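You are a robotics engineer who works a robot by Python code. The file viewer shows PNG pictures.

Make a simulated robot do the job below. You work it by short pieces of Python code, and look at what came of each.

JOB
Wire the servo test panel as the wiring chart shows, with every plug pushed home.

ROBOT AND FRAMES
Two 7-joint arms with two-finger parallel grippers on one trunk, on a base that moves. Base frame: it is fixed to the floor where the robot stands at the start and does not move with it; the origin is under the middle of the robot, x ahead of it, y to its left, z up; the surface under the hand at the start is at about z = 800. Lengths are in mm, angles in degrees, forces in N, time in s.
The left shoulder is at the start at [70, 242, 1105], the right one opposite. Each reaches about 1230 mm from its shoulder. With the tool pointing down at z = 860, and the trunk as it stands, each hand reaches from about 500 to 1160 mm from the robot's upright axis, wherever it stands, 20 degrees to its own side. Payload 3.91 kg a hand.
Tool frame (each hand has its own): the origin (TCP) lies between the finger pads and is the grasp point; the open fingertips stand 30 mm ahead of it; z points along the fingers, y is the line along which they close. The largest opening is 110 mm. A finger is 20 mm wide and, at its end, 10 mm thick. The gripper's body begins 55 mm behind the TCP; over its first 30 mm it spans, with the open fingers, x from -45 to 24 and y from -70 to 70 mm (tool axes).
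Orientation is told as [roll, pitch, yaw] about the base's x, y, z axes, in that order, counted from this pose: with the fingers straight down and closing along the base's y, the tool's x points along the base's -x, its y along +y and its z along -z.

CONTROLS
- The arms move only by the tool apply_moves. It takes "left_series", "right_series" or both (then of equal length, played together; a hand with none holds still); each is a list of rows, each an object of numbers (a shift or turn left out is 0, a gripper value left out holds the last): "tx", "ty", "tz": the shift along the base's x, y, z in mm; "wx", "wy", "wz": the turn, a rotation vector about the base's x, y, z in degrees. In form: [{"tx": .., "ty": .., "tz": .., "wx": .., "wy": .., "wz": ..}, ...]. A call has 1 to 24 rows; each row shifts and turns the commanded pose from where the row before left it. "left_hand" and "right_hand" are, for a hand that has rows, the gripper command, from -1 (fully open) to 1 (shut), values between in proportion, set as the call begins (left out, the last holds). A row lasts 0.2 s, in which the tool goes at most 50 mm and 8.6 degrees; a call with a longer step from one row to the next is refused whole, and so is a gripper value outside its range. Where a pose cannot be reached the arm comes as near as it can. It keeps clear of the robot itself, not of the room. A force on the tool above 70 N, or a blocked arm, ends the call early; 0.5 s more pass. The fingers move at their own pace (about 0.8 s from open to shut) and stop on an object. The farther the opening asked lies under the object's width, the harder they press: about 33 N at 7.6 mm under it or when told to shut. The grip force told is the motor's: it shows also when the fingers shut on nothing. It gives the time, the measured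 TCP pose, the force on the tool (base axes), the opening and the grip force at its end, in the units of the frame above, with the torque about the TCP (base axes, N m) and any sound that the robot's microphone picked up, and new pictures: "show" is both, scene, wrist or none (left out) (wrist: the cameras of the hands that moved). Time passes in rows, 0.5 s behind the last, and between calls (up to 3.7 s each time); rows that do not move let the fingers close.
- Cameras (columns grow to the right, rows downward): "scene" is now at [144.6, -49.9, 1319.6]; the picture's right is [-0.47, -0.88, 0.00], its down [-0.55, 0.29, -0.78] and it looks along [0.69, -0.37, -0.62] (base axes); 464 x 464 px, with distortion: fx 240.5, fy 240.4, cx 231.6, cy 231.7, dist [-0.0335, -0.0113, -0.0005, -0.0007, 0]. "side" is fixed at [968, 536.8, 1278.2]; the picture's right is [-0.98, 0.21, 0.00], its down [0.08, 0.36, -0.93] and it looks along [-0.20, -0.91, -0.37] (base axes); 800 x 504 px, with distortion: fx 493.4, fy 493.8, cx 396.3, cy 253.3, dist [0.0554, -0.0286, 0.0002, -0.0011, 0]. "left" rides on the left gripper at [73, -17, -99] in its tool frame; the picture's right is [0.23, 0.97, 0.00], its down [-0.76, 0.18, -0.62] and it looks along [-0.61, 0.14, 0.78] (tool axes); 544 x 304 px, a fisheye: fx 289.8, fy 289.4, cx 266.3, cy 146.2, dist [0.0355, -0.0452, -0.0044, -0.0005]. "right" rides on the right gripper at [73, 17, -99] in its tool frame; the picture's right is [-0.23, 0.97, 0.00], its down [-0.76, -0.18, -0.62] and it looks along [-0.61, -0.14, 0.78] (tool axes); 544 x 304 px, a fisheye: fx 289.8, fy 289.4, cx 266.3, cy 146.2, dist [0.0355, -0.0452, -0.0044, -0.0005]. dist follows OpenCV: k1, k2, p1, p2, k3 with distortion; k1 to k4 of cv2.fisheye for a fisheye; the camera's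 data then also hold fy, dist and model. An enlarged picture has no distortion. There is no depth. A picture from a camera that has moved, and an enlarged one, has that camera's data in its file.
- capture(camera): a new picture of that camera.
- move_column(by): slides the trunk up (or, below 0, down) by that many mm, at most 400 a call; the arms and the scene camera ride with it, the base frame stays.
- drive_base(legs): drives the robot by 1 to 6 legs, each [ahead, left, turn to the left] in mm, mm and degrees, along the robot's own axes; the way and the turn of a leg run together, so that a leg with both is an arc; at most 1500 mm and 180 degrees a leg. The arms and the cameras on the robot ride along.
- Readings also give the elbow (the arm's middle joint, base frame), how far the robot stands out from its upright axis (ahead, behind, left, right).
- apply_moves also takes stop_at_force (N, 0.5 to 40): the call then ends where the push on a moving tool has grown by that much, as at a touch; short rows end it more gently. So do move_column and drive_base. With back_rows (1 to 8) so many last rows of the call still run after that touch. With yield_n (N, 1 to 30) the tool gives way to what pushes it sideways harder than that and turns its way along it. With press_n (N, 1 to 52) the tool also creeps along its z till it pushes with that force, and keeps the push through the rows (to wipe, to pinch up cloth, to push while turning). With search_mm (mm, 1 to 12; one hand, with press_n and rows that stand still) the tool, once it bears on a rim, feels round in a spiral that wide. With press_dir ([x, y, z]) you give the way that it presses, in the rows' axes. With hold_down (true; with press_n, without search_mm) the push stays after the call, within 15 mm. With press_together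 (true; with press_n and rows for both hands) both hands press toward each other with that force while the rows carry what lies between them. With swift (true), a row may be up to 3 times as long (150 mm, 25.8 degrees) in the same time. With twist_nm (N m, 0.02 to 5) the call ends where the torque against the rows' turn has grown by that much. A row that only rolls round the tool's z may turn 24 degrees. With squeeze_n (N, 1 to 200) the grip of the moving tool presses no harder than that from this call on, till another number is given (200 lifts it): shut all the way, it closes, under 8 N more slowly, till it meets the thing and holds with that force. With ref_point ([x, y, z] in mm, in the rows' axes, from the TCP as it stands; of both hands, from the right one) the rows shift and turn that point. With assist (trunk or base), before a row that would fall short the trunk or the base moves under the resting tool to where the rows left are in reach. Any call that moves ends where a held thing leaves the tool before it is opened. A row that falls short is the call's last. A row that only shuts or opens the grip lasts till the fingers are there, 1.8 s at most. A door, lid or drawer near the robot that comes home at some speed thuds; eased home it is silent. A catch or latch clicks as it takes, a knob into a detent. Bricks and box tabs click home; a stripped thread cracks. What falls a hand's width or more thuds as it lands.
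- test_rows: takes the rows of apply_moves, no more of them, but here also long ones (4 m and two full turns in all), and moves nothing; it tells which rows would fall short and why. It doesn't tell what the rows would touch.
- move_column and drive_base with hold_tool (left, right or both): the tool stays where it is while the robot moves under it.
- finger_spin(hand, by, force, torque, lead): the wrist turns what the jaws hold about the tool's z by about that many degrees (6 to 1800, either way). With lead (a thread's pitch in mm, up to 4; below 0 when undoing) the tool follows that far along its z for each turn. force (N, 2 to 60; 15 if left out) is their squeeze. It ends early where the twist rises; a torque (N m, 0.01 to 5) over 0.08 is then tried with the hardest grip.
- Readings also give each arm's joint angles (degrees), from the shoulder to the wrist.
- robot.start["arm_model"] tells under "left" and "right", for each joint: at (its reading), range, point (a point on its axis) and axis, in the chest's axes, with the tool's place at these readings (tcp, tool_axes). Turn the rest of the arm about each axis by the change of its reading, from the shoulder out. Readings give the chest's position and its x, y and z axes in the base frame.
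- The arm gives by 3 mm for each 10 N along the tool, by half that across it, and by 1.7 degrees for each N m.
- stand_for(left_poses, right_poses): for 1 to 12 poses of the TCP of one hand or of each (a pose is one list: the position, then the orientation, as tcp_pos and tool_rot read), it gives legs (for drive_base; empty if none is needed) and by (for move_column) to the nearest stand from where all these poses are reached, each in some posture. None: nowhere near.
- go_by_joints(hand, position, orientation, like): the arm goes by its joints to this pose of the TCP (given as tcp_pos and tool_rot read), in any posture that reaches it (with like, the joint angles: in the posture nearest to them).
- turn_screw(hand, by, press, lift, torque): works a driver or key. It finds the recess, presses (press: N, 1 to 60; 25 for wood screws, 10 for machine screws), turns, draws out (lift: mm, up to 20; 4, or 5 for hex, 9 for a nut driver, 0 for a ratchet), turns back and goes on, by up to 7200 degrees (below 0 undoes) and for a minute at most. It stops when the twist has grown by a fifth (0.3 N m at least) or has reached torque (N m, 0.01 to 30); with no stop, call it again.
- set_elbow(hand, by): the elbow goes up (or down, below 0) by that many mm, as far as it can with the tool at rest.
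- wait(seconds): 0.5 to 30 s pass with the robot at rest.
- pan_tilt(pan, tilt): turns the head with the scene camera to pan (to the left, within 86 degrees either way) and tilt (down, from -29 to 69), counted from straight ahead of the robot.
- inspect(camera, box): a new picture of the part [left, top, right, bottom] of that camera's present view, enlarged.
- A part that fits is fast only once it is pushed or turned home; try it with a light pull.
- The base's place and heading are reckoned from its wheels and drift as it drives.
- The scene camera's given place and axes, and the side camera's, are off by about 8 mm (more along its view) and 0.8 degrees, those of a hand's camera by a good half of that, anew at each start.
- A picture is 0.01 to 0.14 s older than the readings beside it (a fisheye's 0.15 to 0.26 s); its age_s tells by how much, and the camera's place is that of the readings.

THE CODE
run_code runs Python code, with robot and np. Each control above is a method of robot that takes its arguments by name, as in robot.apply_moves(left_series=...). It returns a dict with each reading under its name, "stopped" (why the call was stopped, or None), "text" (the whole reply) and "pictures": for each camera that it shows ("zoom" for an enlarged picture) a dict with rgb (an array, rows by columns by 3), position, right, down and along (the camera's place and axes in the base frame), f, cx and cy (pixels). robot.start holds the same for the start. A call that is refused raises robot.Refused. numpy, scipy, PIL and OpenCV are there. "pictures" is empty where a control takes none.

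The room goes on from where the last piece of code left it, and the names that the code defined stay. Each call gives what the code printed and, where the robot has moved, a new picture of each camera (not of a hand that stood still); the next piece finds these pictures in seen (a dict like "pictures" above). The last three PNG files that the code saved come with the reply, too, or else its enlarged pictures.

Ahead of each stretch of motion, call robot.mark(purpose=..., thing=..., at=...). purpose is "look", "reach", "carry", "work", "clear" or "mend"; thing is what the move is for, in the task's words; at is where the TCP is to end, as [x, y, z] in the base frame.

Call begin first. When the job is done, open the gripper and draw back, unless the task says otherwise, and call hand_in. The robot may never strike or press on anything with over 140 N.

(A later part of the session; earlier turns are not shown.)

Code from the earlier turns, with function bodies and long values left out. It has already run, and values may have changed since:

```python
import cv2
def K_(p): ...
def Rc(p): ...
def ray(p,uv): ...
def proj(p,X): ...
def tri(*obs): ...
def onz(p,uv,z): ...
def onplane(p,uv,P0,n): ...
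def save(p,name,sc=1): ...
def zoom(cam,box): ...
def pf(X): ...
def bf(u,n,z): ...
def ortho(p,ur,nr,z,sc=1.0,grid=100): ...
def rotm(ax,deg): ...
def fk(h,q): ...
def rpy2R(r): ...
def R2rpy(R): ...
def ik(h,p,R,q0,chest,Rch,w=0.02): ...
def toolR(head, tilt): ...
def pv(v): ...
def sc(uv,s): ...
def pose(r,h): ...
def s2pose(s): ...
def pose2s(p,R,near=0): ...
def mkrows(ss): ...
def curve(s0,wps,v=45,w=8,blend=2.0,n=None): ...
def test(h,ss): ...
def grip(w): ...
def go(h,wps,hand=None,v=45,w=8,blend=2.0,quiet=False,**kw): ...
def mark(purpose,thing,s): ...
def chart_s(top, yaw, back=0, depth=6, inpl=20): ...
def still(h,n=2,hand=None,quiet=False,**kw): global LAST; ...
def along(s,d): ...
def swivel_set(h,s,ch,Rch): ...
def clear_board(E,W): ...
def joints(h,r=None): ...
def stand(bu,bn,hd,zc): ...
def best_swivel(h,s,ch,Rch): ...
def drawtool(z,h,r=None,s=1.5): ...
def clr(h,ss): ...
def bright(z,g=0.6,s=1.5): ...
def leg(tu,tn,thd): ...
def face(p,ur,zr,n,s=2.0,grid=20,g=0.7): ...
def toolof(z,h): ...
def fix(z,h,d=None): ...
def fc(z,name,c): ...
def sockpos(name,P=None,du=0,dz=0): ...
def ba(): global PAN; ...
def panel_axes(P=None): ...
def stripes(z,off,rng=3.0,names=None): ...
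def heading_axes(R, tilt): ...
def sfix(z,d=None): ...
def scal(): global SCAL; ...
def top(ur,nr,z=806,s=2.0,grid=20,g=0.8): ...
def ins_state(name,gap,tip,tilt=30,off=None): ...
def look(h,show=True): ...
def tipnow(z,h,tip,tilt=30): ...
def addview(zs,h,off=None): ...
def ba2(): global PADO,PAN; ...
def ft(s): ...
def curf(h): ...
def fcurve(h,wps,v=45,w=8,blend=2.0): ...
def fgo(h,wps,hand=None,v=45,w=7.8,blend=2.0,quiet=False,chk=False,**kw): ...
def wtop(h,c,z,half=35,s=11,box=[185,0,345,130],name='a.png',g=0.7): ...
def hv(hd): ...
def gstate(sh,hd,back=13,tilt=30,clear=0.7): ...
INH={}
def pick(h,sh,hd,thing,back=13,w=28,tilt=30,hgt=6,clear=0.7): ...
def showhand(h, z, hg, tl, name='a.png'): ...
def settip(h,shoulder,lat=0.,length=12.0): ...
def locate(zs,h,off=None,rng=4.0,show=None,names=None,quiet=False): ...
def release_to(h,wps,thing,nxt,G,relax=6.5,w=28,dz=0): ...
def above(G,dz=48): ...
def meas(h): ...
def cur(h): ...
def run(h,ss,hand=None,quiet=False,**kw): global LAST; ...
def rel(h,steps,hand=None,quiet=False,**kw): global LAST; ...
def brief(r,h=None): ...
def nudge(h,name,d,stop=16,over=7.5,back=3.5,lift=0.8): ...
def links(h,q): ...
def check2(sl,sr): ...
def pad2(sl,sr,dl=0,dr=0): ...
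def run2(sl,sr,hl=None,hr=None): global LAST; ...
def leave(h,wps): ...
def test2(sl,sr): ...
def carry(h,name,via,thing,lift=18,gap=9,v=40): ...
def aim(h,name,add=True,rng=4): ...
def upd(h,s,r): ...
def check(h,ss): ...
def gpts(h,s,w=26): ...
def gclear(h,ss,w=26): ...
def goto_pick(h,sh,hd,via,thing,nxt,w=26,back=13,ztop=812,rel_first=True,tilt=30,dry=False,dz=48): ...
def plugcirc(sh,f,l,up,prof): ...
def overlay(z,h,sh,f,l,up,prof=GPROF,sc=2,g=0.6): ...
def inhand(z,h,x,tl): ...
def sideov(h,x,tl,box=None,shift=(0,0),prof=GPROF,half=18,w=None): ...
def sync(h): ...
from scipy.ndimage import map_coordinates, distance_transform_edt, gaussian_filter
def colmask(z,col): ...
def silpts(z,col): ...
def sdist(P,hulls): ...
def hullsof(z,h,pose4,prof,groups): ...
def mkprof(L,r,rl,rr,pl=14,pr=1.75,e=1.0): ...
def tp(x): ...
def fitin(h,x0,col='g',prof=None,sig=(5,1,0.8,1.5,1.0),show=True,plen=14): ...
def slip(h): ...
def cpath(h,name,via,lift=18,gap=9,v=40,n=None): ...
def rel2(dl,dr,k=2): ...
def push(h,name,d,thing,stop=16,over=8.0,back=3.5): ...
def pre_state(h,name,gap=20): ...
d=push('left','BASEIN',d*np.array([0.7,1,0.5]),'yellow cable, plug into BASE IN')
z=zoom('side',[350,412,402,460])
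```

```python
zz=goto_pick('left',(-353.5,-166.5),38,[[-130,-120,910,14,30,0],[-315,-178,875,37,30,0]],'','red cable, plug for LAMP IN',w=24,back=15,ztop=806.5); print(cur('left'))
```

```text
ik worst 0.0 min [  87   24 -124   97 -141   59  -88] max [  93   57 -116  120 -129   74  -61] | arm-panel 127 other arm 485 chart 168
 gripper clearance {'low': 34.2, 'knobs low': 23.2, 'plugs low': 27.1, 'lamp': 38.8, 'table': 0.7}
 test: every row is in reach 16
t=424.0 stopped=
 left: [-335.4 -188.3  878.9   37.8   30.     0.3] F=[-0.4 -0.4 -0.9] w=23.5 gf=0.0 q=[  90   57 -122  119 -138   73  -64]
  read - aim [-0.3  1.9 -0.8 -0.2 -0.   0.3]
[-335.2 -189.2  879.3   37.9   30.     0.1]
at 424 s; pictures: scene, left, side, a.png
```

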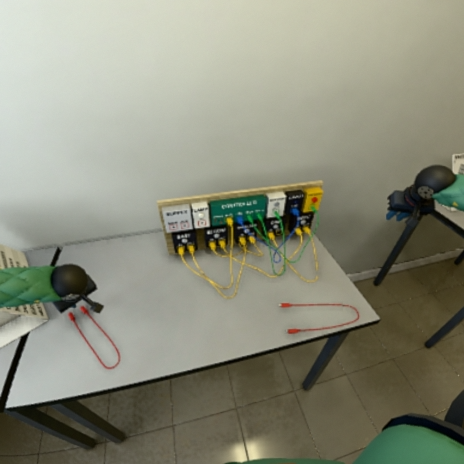

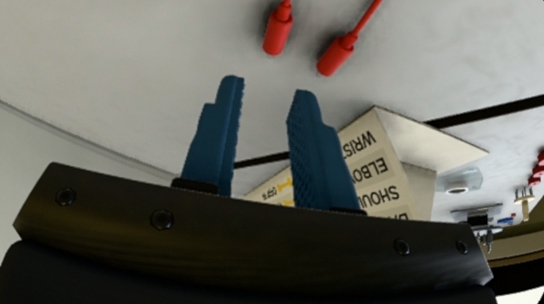

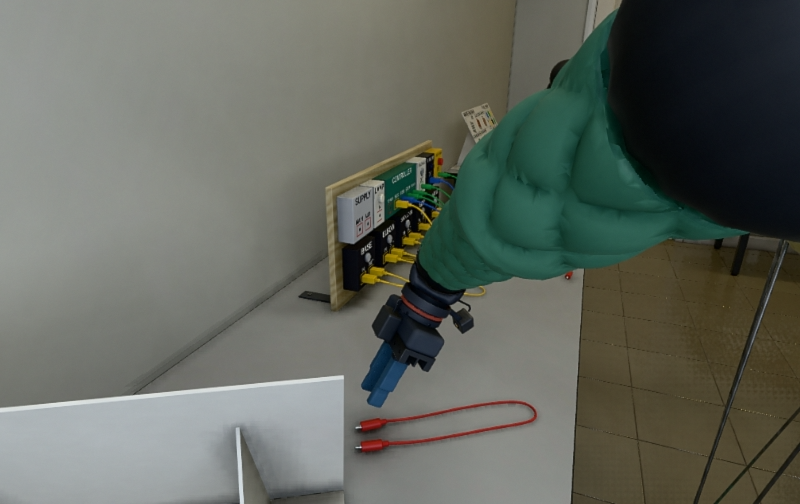

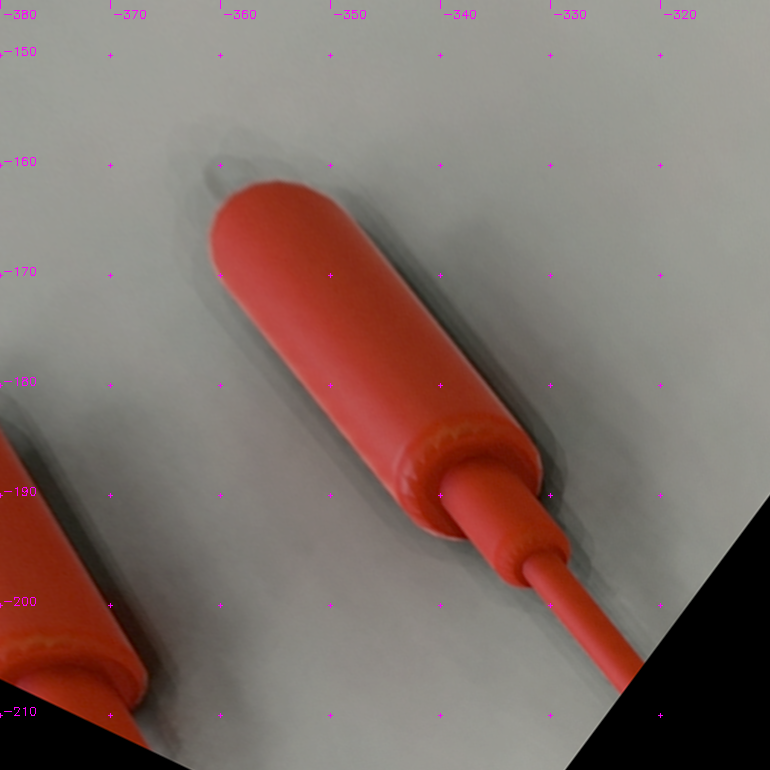

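```python
r=pick('left',(-354.6,-167.3),39,'red cable, plug for LAMP IN',w=24,back=15,hgt=6.5,clear=-0.3)
RP=mkprof(28.1,6.65,8.9,3.75,pl=9.3,pr=2.75)
xl,tl_,i2=fitin('left',[29.5,0,INH['left']['up'],0,0],col='r',prof=RP,sig=(5,1,0.3,1.0,1.5),plen=9.3); save(i2,'b.png')
save(sideov('left',xl,INH['left']['tilt'],prof=RP,shift=(-58,27),half=22),'c.png')
```

```text
t=425.8 stopped=
 left: [-334.6 -191.8  830.9   39.2   30.3    0.1] F=[ 0.2 -0.6  2.8] w=11.5 gf=33.2 q=[  87   55 -124  116 -141   71  -60]
axis height -24.0 tilt 30.3
left fit fwd lat up pitch yaw [30.06, 0.17, -23.83, -0.61, 0.12] n 103 rms 2.05 tip [39.36, 0.19, -23.73]
at 426 s; pictures: scene, left, side, a.png, b.png, c.png
```

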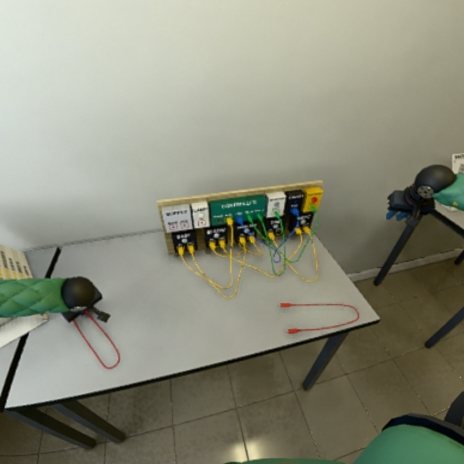

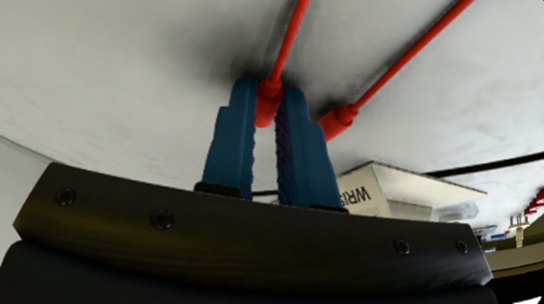

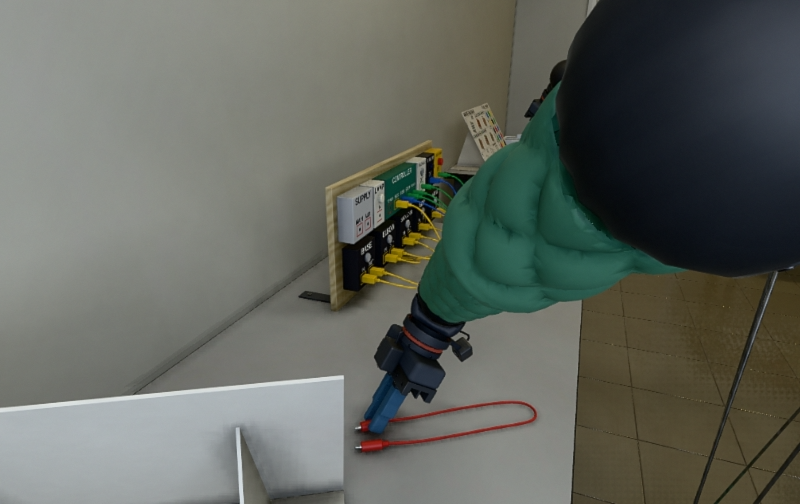

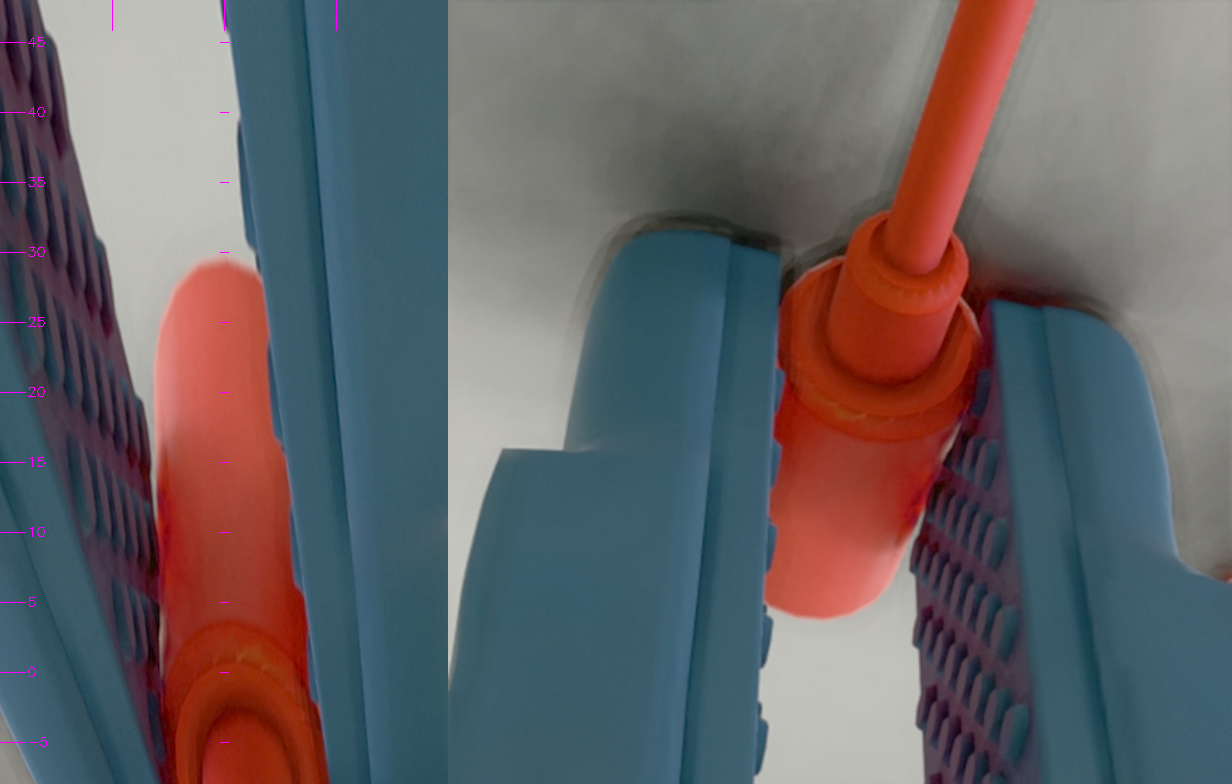

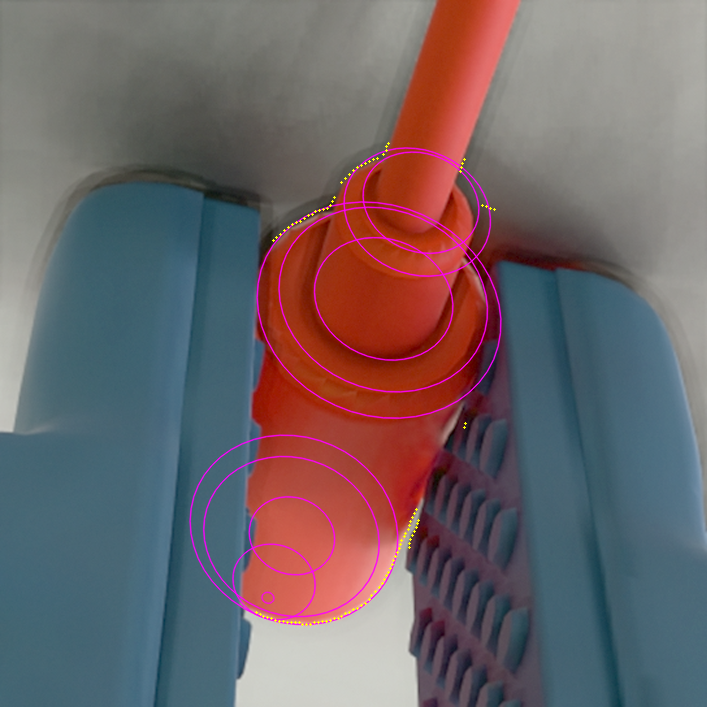

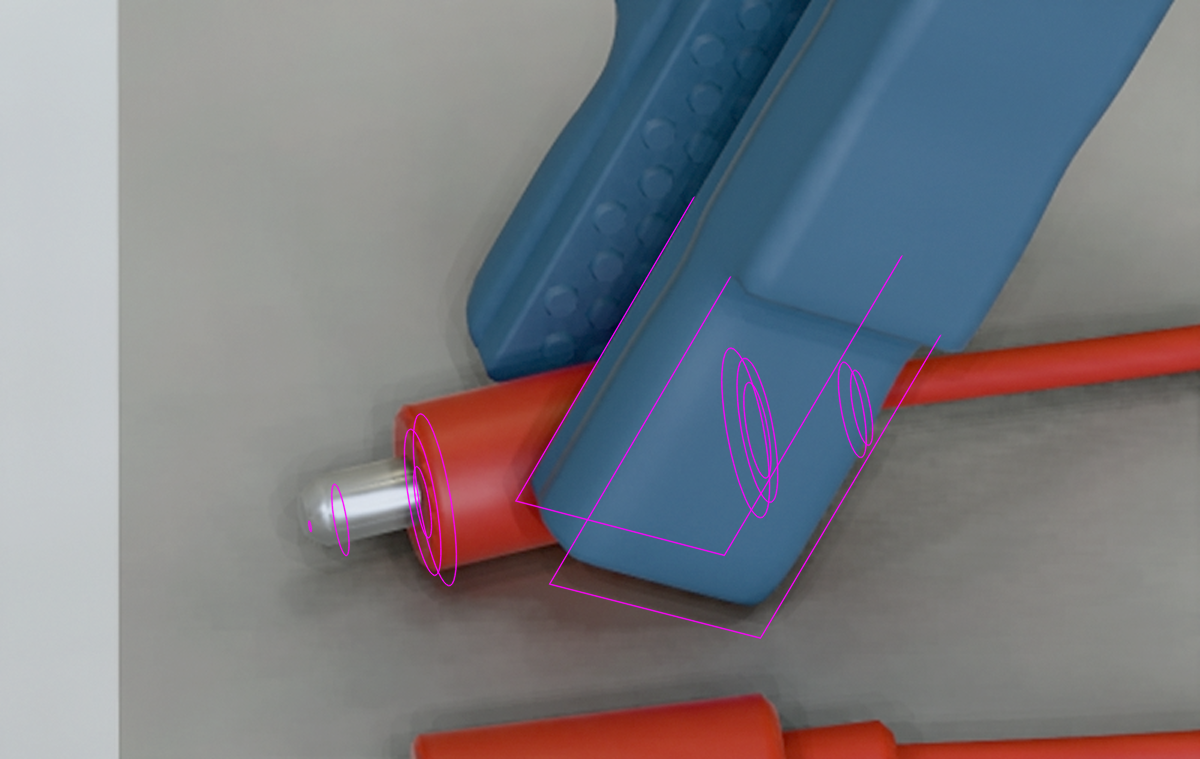

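```python
def colmask(z,col):
    a=np.array(z['rgb']).astype(float)+2; a=gaussian_filter(a,(0.8,0.8,0)); r,g,b=a[...,0],a[...,1],a[...,2]
    if col=='g': m=(g-np.maximum(r,b))/g; pl=m>0.14
    else: m=(r-np.maximum(g,b))/r; pl=(m>0.38)&(r>45)
    fin=(b-r)/b>(0.25 if col=='g' else -0.25); fin&=~pl
    if col=='r': fin&=(b>g*1.12)
    return pl,fin
INH['left']['up']=-24.2; settip('left',30.3,0.5,9.4)
d=carry('left','LAMP',[[-270,-192,890,22,30.3,0,32],[-120,-175,950,2,30.3,0,34],[70,-145,1002,0,30.3,0,32]],'red cable, plug into LAMP IN',gap=8)
xl,tl_,i2=fitin('left',[30.2,0.3,-24.1,0,0],col='r',prof=RP,sig=(5,1,0.3,1.5,1.5),plen=9.4); save(i2,'b.png')
save(top((-420,160),(-360,-20),806,1.8,20),'c.png')
```

```text
ik worst 0.0 min [  87   17 -124   98 -140   66  -88] max [  96   54 -112  122 -121   71  -60] | arm-panel 172 other arm 485 chart 168
t=430.7 stopped=
 left: [ 92.4 -54.  991.8   0.3  30.3   0. ] F=[-0.1 -0.3 -0.2] w=11.4 gf=33.0 q=[  95   18 -111  100 -122   68  -87]
  read - aim [-0.7  0.9 -1.7  0.1 -0.   0. ]
locate off [0.53, -2.98, -0.06] turn [0.17, 0.15, -0.03] n 200 good 199 rms 0.11 ['AUX', 'BASEIN', 'BASEOUT', 'BUS', 'ELBOWOUT', 'LAMP', 'MAIN', 'POWER', 'STOP', 'USB']
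socket - tip [0.2 5.8 1.9] tool [ 93.5 -55.7 991.3   0.4  30.3  -0.1] tilt at grip 30.3
left fit fwd lat up pitch yaw [34.23, 0.36, -25.84, -1.5, 0.17] n 128 rms 1.57 tip [43.63, 0.39, -25.59]
at 434 s; pictures: scene, left, side, a.png, b.png, c.png
```

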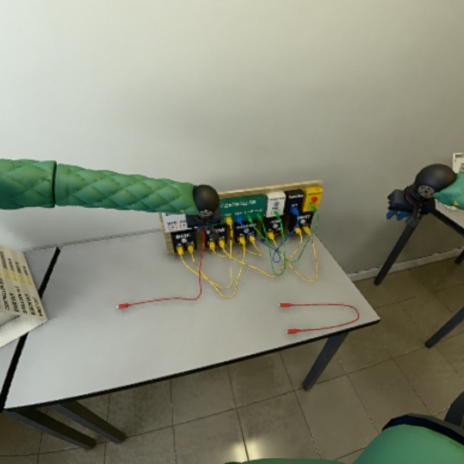

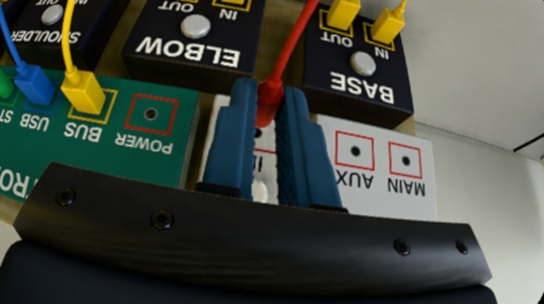

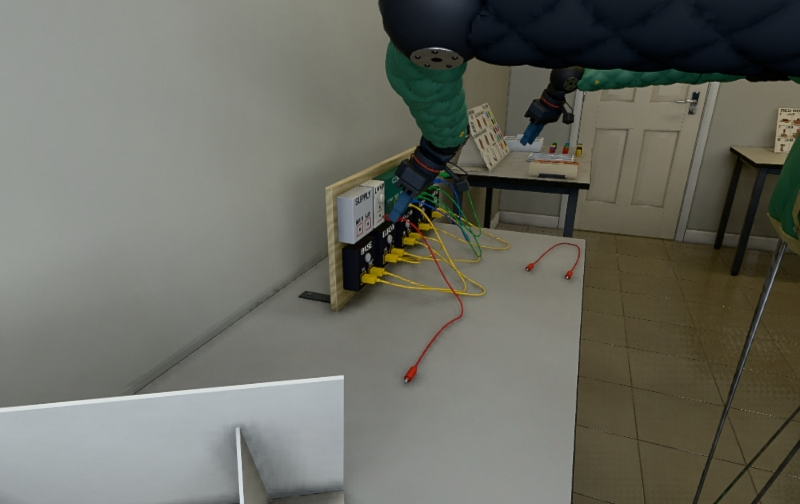

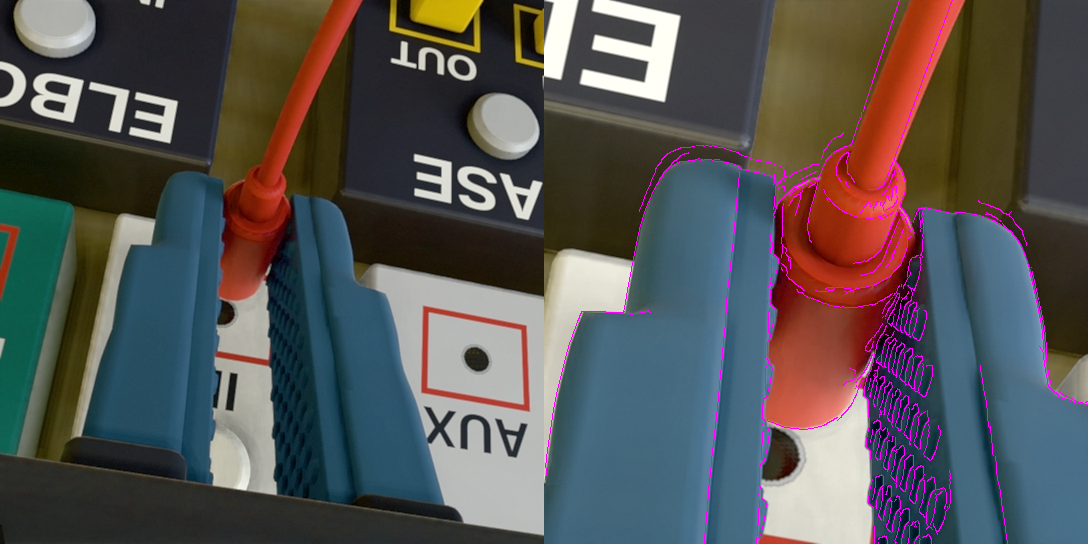

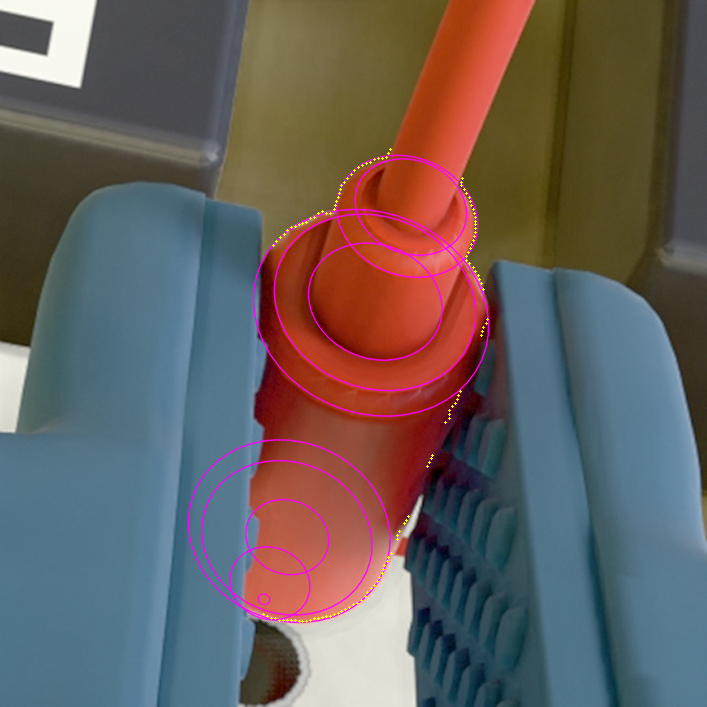

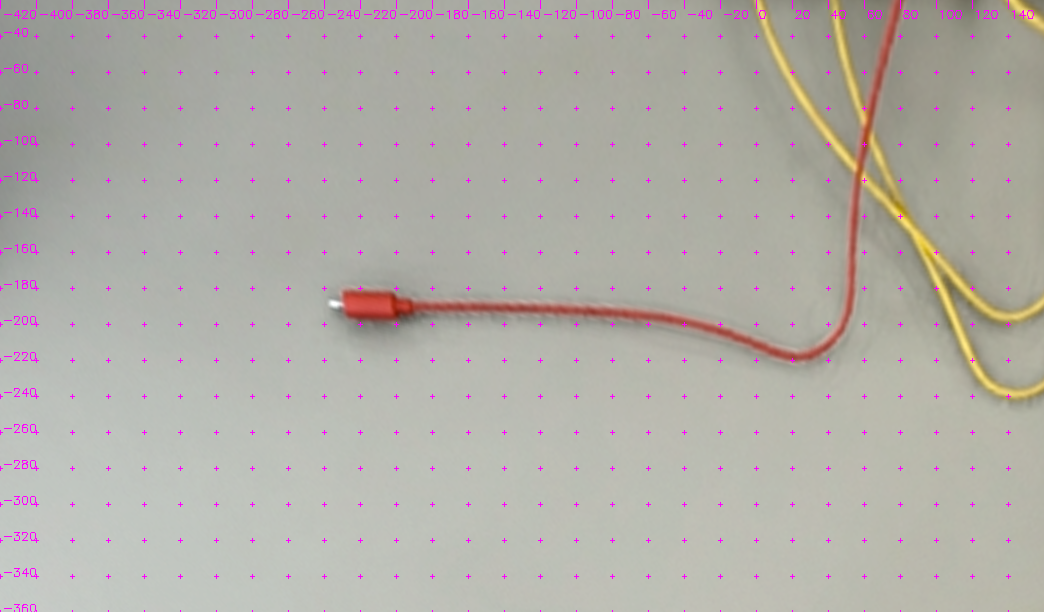

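```python
d=push('left','LAMP',d*np.array([0.8,1,1.0]),'red cable, plug into LAMP IN')
save(top((-270,-180),(-230,-150),806.5,9,10),'b.png')
```

```text
t=437.7 stopped=
 left: [ 91.9 -40.2 994.6   0.5  30.3   0.2] F=[-3.9  6.8  0.3] w=11.4 gf=33.0 q=[  95   18 -111   98 -121   67  -88]
 a touch in row 12; it went on from row 13: 
 heard: snap
locate off [-2.23, -2.24, 0.05] turn [0.1, 0.1, -0.08] n 162 good 160 rms 0.11 ['AUX', 'BASEIN', 'BASEOUT', 'BUS', 'LAMP', 'MAIN', 'POWER', 'STOP', 'USB']
socket - tip [ 0.4 -9.3 -0.3] tool [ 90.8 -40.1 993.8   0.7  30.4   0.2] tilt at grip 30.3
at 440 s; pictures: scene, left, side, a.png, b.png
```

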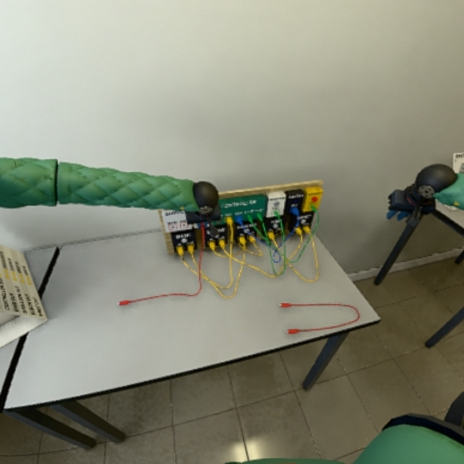

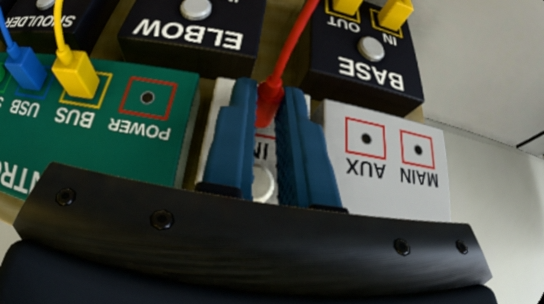

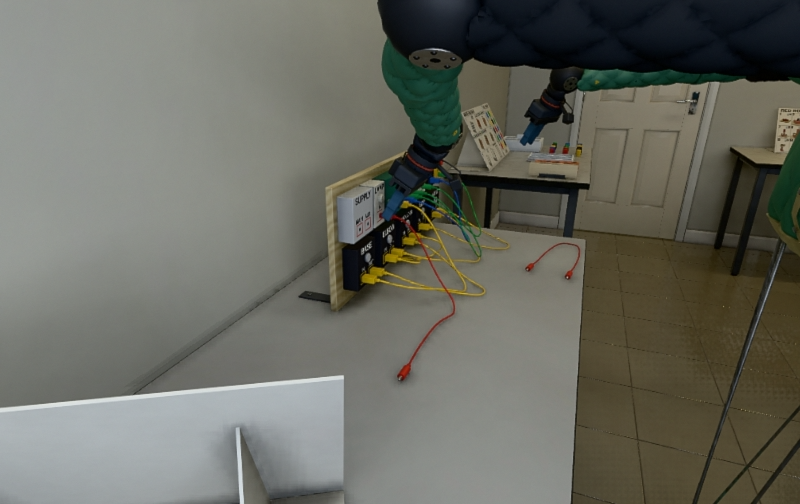

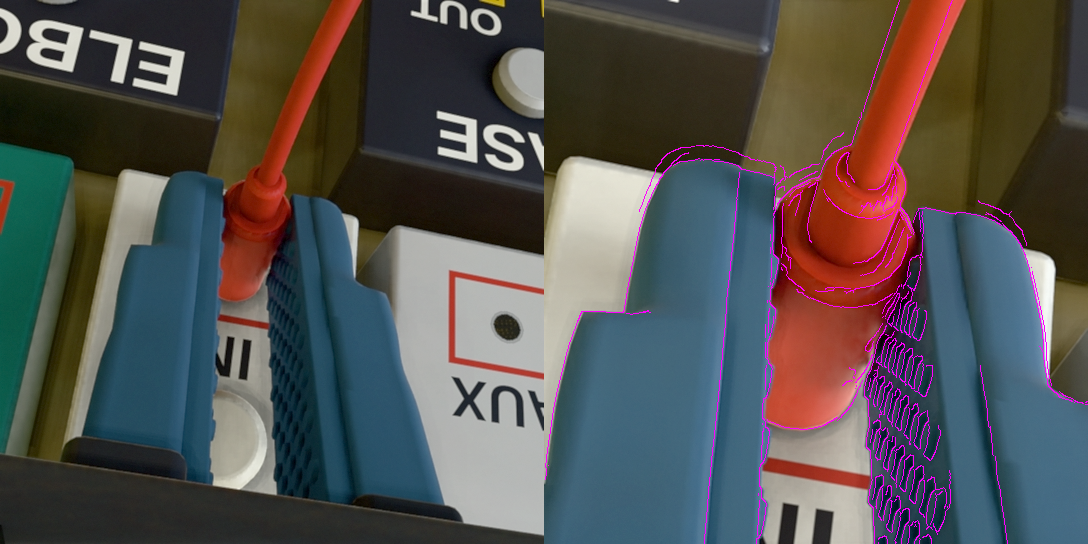

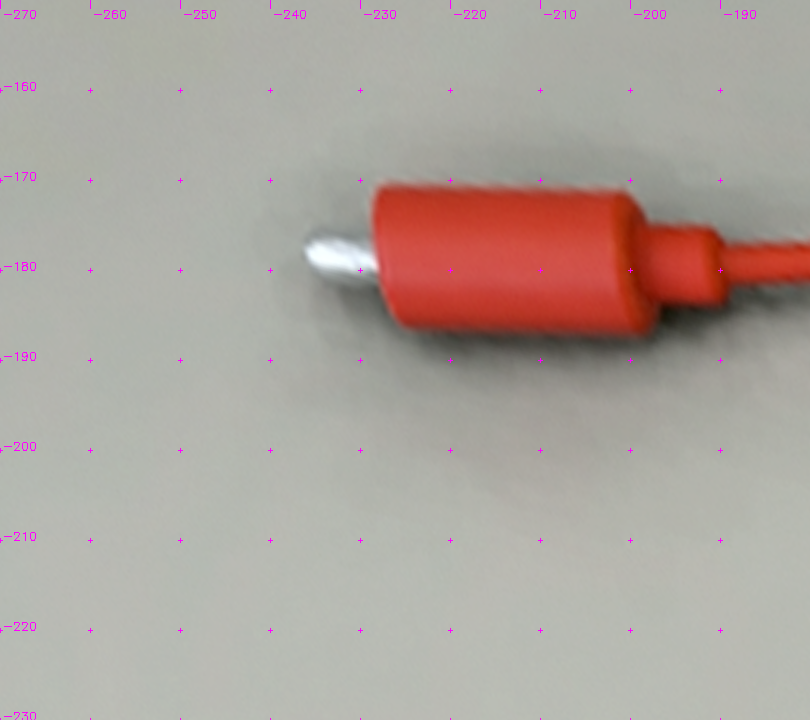

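```python
zz=goto_pick('left',(-227,-178.5),88,[[-20,-125,1000,20,30,0],[-185,-175,888,82,30,0]],'','red cable, plug for SUPPLY AUX',w=24,back=15,ztop=806.5); print(cur('left'))
```

```text
ik worst 0.0 min [  82   17 -114   97 -121   67  -89] max [  98   37 -110  114 -112   96  -17] | arm-panel 163 other arm 484 chart 186
 gripper clearance {'up': 36.0, 'lamp': 25.1, 'table': 0.7}
 test: every row is in reach 20
t=449.8 stopped=
 left: [-196.4 -180.4  880.6   87.9   29.9   -0.2] F=[-0.4  0.2  1.3] w=23.4 gf=0.0 q=[  85   38 -113  108 -112   95  -16]
  read - aim [ 0.7 -0.8  0.9 -0.1 -0.1 -0.2]
[-196.7 -180.   880.1   88.    29.9   -0.1]
at 450 s; pictures: scene, left, side, a.png
```

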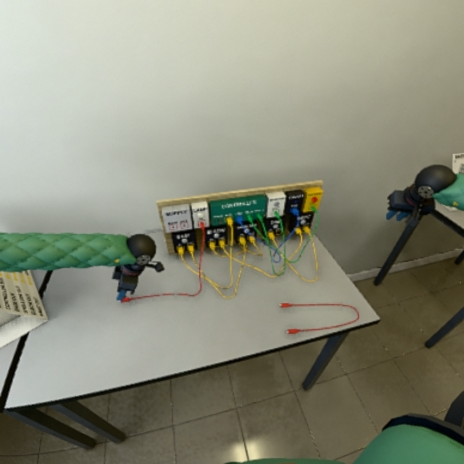

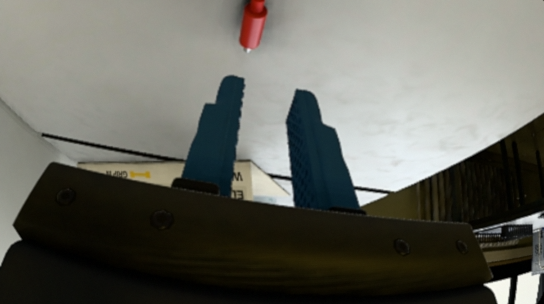

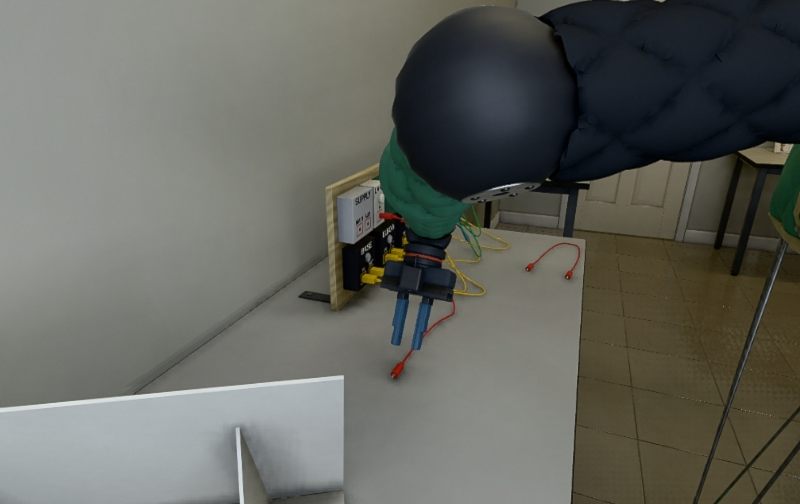

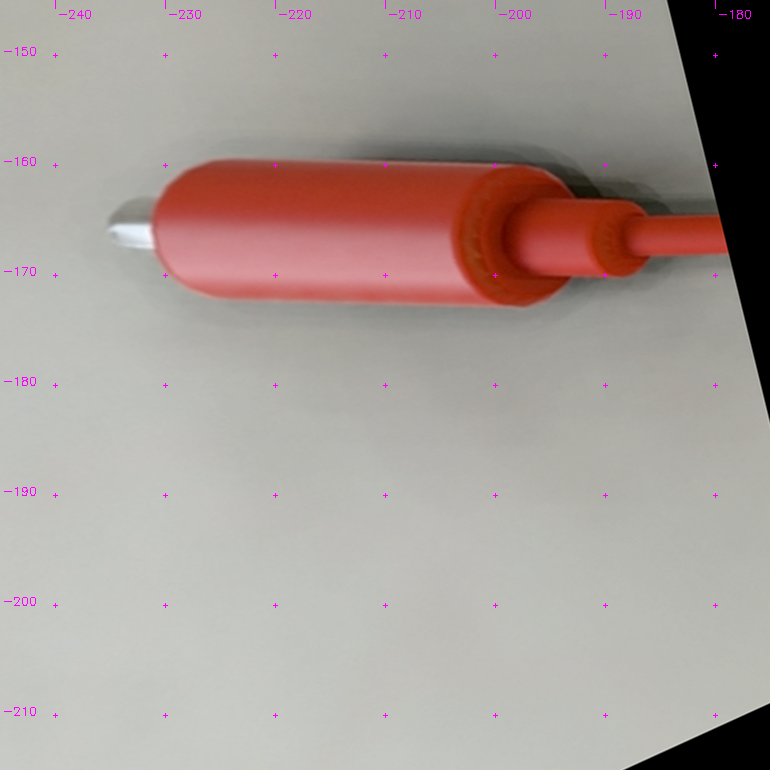

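```python
def findplug(h,sh,hd,col='r',box=[175,0,355,140]):
    z=zoom(h,box); zf=fix(z,h); pl,_=colmask(z,col); pl=cv2.morphologyEx(pl.astype(np.uint8),cv2.MORPH_CLOSE,np.ones((7,7),np.uint8))
    us=np.arange(sh[0]-50,sh[0]+50,0.25); ns=np.arange(sh[1]-50,sh[1]+50,0.25); uu,nn=np.meshgrid(us,ns)
    X=bf(0,0,806.5)+uu[...,None]*(bf(1,0,0)-bf(0,0,0))+nn[...,None]*(bf(0,1,0)-bf(0,0,0)); uv=proj(zf,X.reshape(-1,3)).reshape(*uu.shape,2).astype(np.float32)
    m=cv2.remap(pl,uv[...,0],uv[...,1],cv2.INTER_NEAREST); m=cv2.morphologyEx(m,cv2.MORPH_OPEN,cv2.getStructuringElement(cv2.MORPH_ELLIPSE,(39,39)))>0
    P=np.c_[uu[m],nn[m]]; c=P.mean(0); w,v=np.linalg.eigh(np.cov((P-c).T)); a=v[:,1]*np.sign(v[:,1]@hv(hd)); t=(P-c)@a
    h2=np.degrees(np.arctan2(-a[0],a[1])); h2+=360*np.round((hd-h2)/360)
    return c+a*(t.max()-5.8),h2,t.max()-t.min()
sh,hd,L_=findplug('left',(-226,-166),88); print(sh,hd,L_)
if abs(hd-88)<8 and np.linalg.norm(sh-np.array([-225.5,-164]))<14 and 30<L_<46:
    r=pick('left',sh,hd,'red cable, plug for SUPPLY AUX',w=30,back=15,hgt=6.5,clear=-0.3)
```

```text
[-224.3 -163. ] 88.49670822769193 39.34142843484901
t=456.8 stopped=
 left: [-193.3 -163.9  830.2   88.2   30.2    0.1] F=[0.3 0.2 0.1] w=11.6 gf=32.9 q=[  82   35 -114  103 -114   93  -17]
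axis height -23.6 tilt 30.2
at 457 s; pictures: scene, left, side, a.png
```

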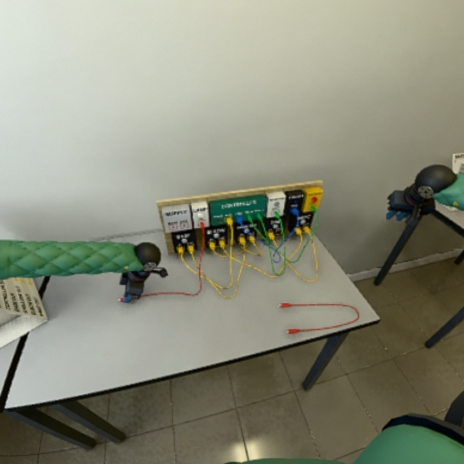

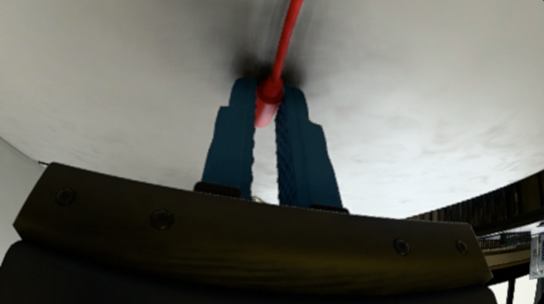

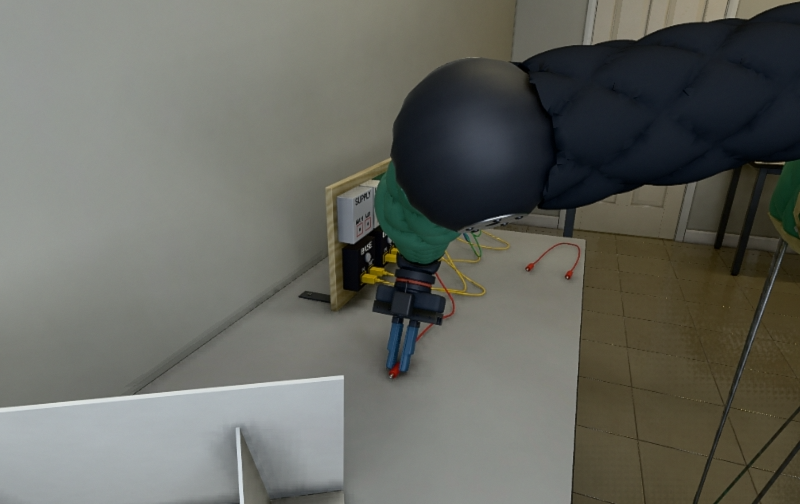

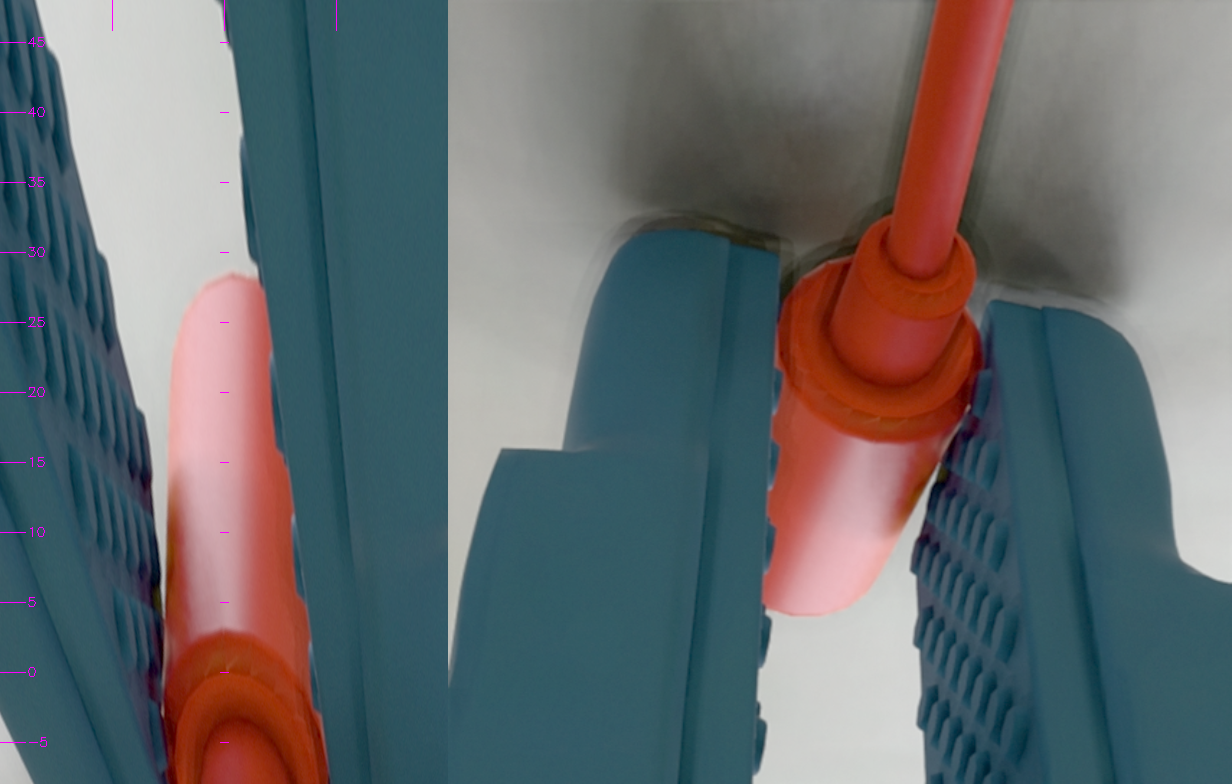

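```python
INH['left']['up']=-24.1; settip('left',30.0,-0.9,9.4); INH['left']['yaw']=-1.3
d=carry('left','AUX',[[-155,-172,885,58,30.2,0],[-55,-165,965,15,30.2,0],[18,-130,996,1.3,30.2,0,30]],'red cable, plug into SUPPLY AUX',gap=8)
xl,tl_,i2=fitin('left',[30.2,-0.4,-24.1,0,-1],col='r',prof=mkprof(28,6.45,8.9,3.6,pl=9.3,pr=2.75),sig=(5,1,0.2,1.5,1.5),plen=9.4); save(i2,'b.png')
```

```text
ik worst 0.0 min [  81   23 -118  102 -128   65  -87] max [  97   35 -113  117 -113   93  -18] | arm-panel 163 other arm 485 chart 188
t=461.4 stopped=
 left: [ 29.9 -54.9 993.3   1.8  30.   -0.1] F=[0.1 0.7 0.6] w=11.6 gf=32.8 q=[  97   24 -114  103 -122   66  -87]
  read - aim [ 1.2  0.  -0.1  0.3 -0.2 -0.1]
locate off [0.28, -0.49, 0.71] turn [0.21, 0.25, -0.22] n 96 good 93 rms 0.09 ['AUX', 'BASEIN', 'BUS', 'LAMP', 'MAIN', 'POWER']
socket - tip [-0.5  6.   0.3] tool [ 29.5 -53.3 993.8   1.9  30.1  -0.2] tilt at grip 30.2
left fit fwd lat up pitch yaw [30.55, -0.65, -24.08, -0.16, -0.94] n 122 rms 1.44 tip [39.95, -0.8, -24.06]
at 461 s; pictures: scene, left, side, a.png, b.png
```

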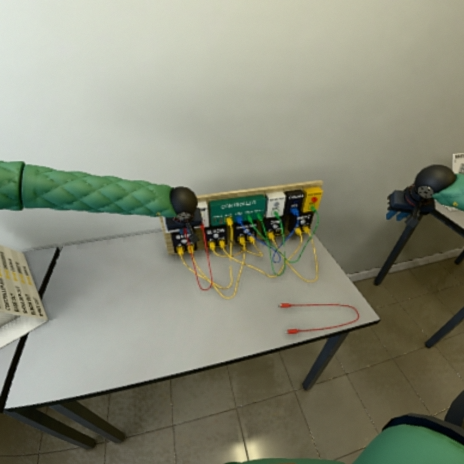

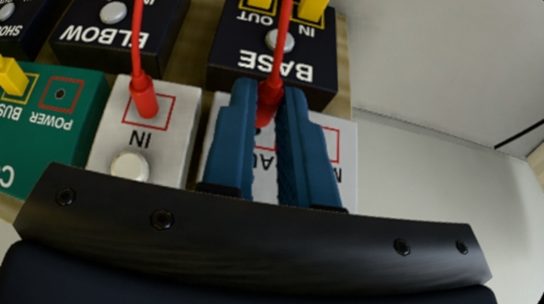

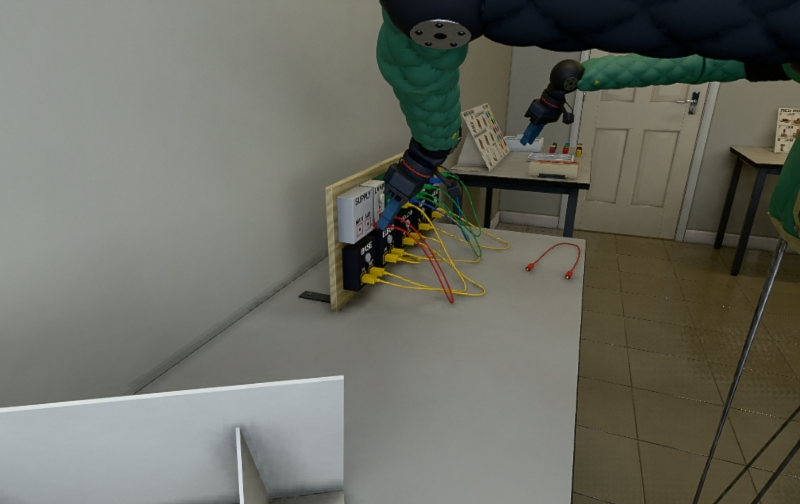

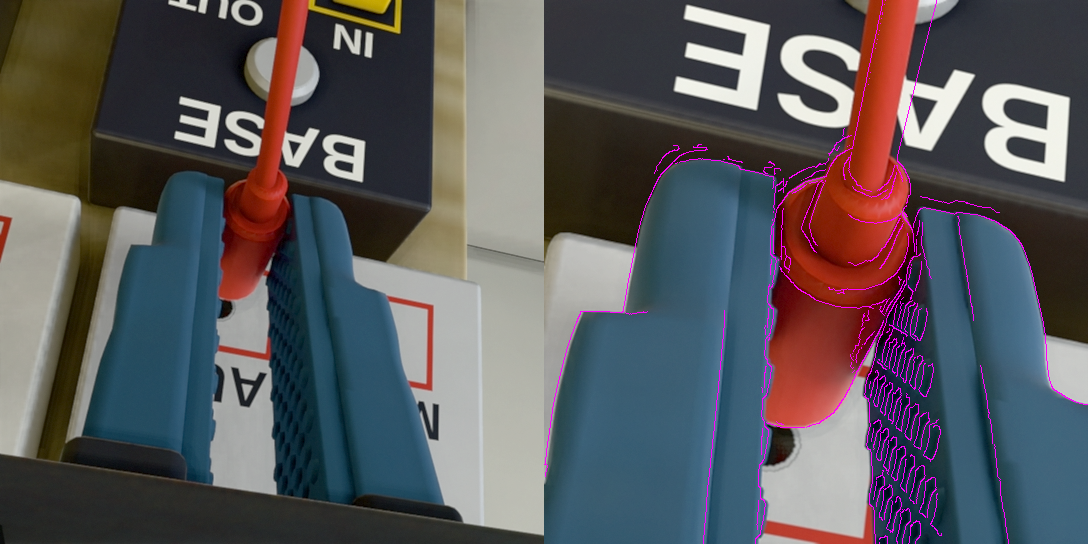

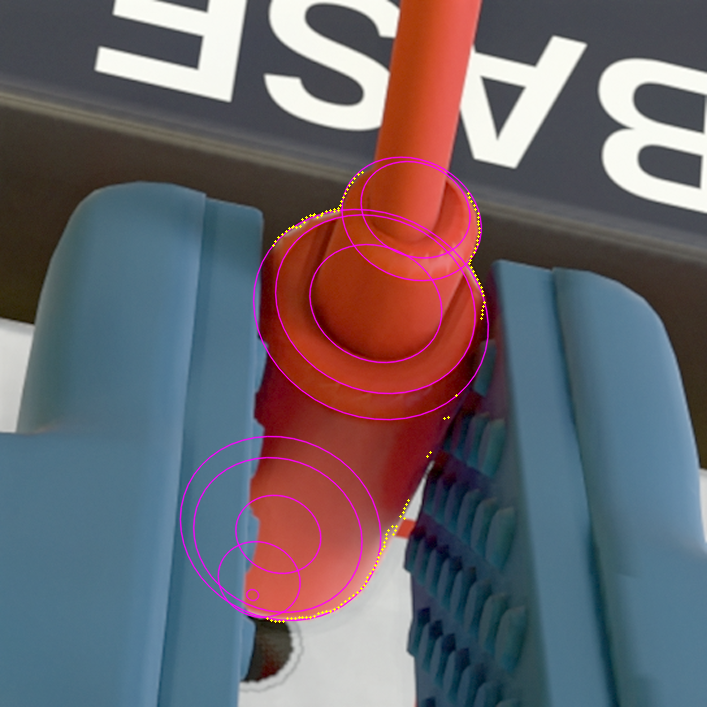

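```python
d=push('left','AUX',d*np.array([0.6,1,0.6]),'red cable, plug into SUPPLY AUX')
save(top((270,370),(-430,-290),806.5,7,10),'b.png')
```

```text
t=464.8 stopped=
 left: [ 28.4 -43.6 994.3   1.6  30.8  -0.2] F=[0.3 7.8 3.4] w=11.6 gf=32.9 q=[  97   24 -115  102 -122   64  -87]
 a touch in row 11; it went on from row 13: 
 heard: snap
locate off [-0.55, -1.67, 0.11] turn [0.76, 1.17, -0.06] n 88 good 86 rms 0.06 ['AUX', 'BUS', 'LAMP', 'MAIN', 'POWER']
socket - tip [-0.4 -8.  -0.2] tool [ 28.4 -40.8 993.2   1.8  30.9  -0.3] tilt at grip 30.2
at 465 s; pictures: scene, left, side, a.png, b.png
```

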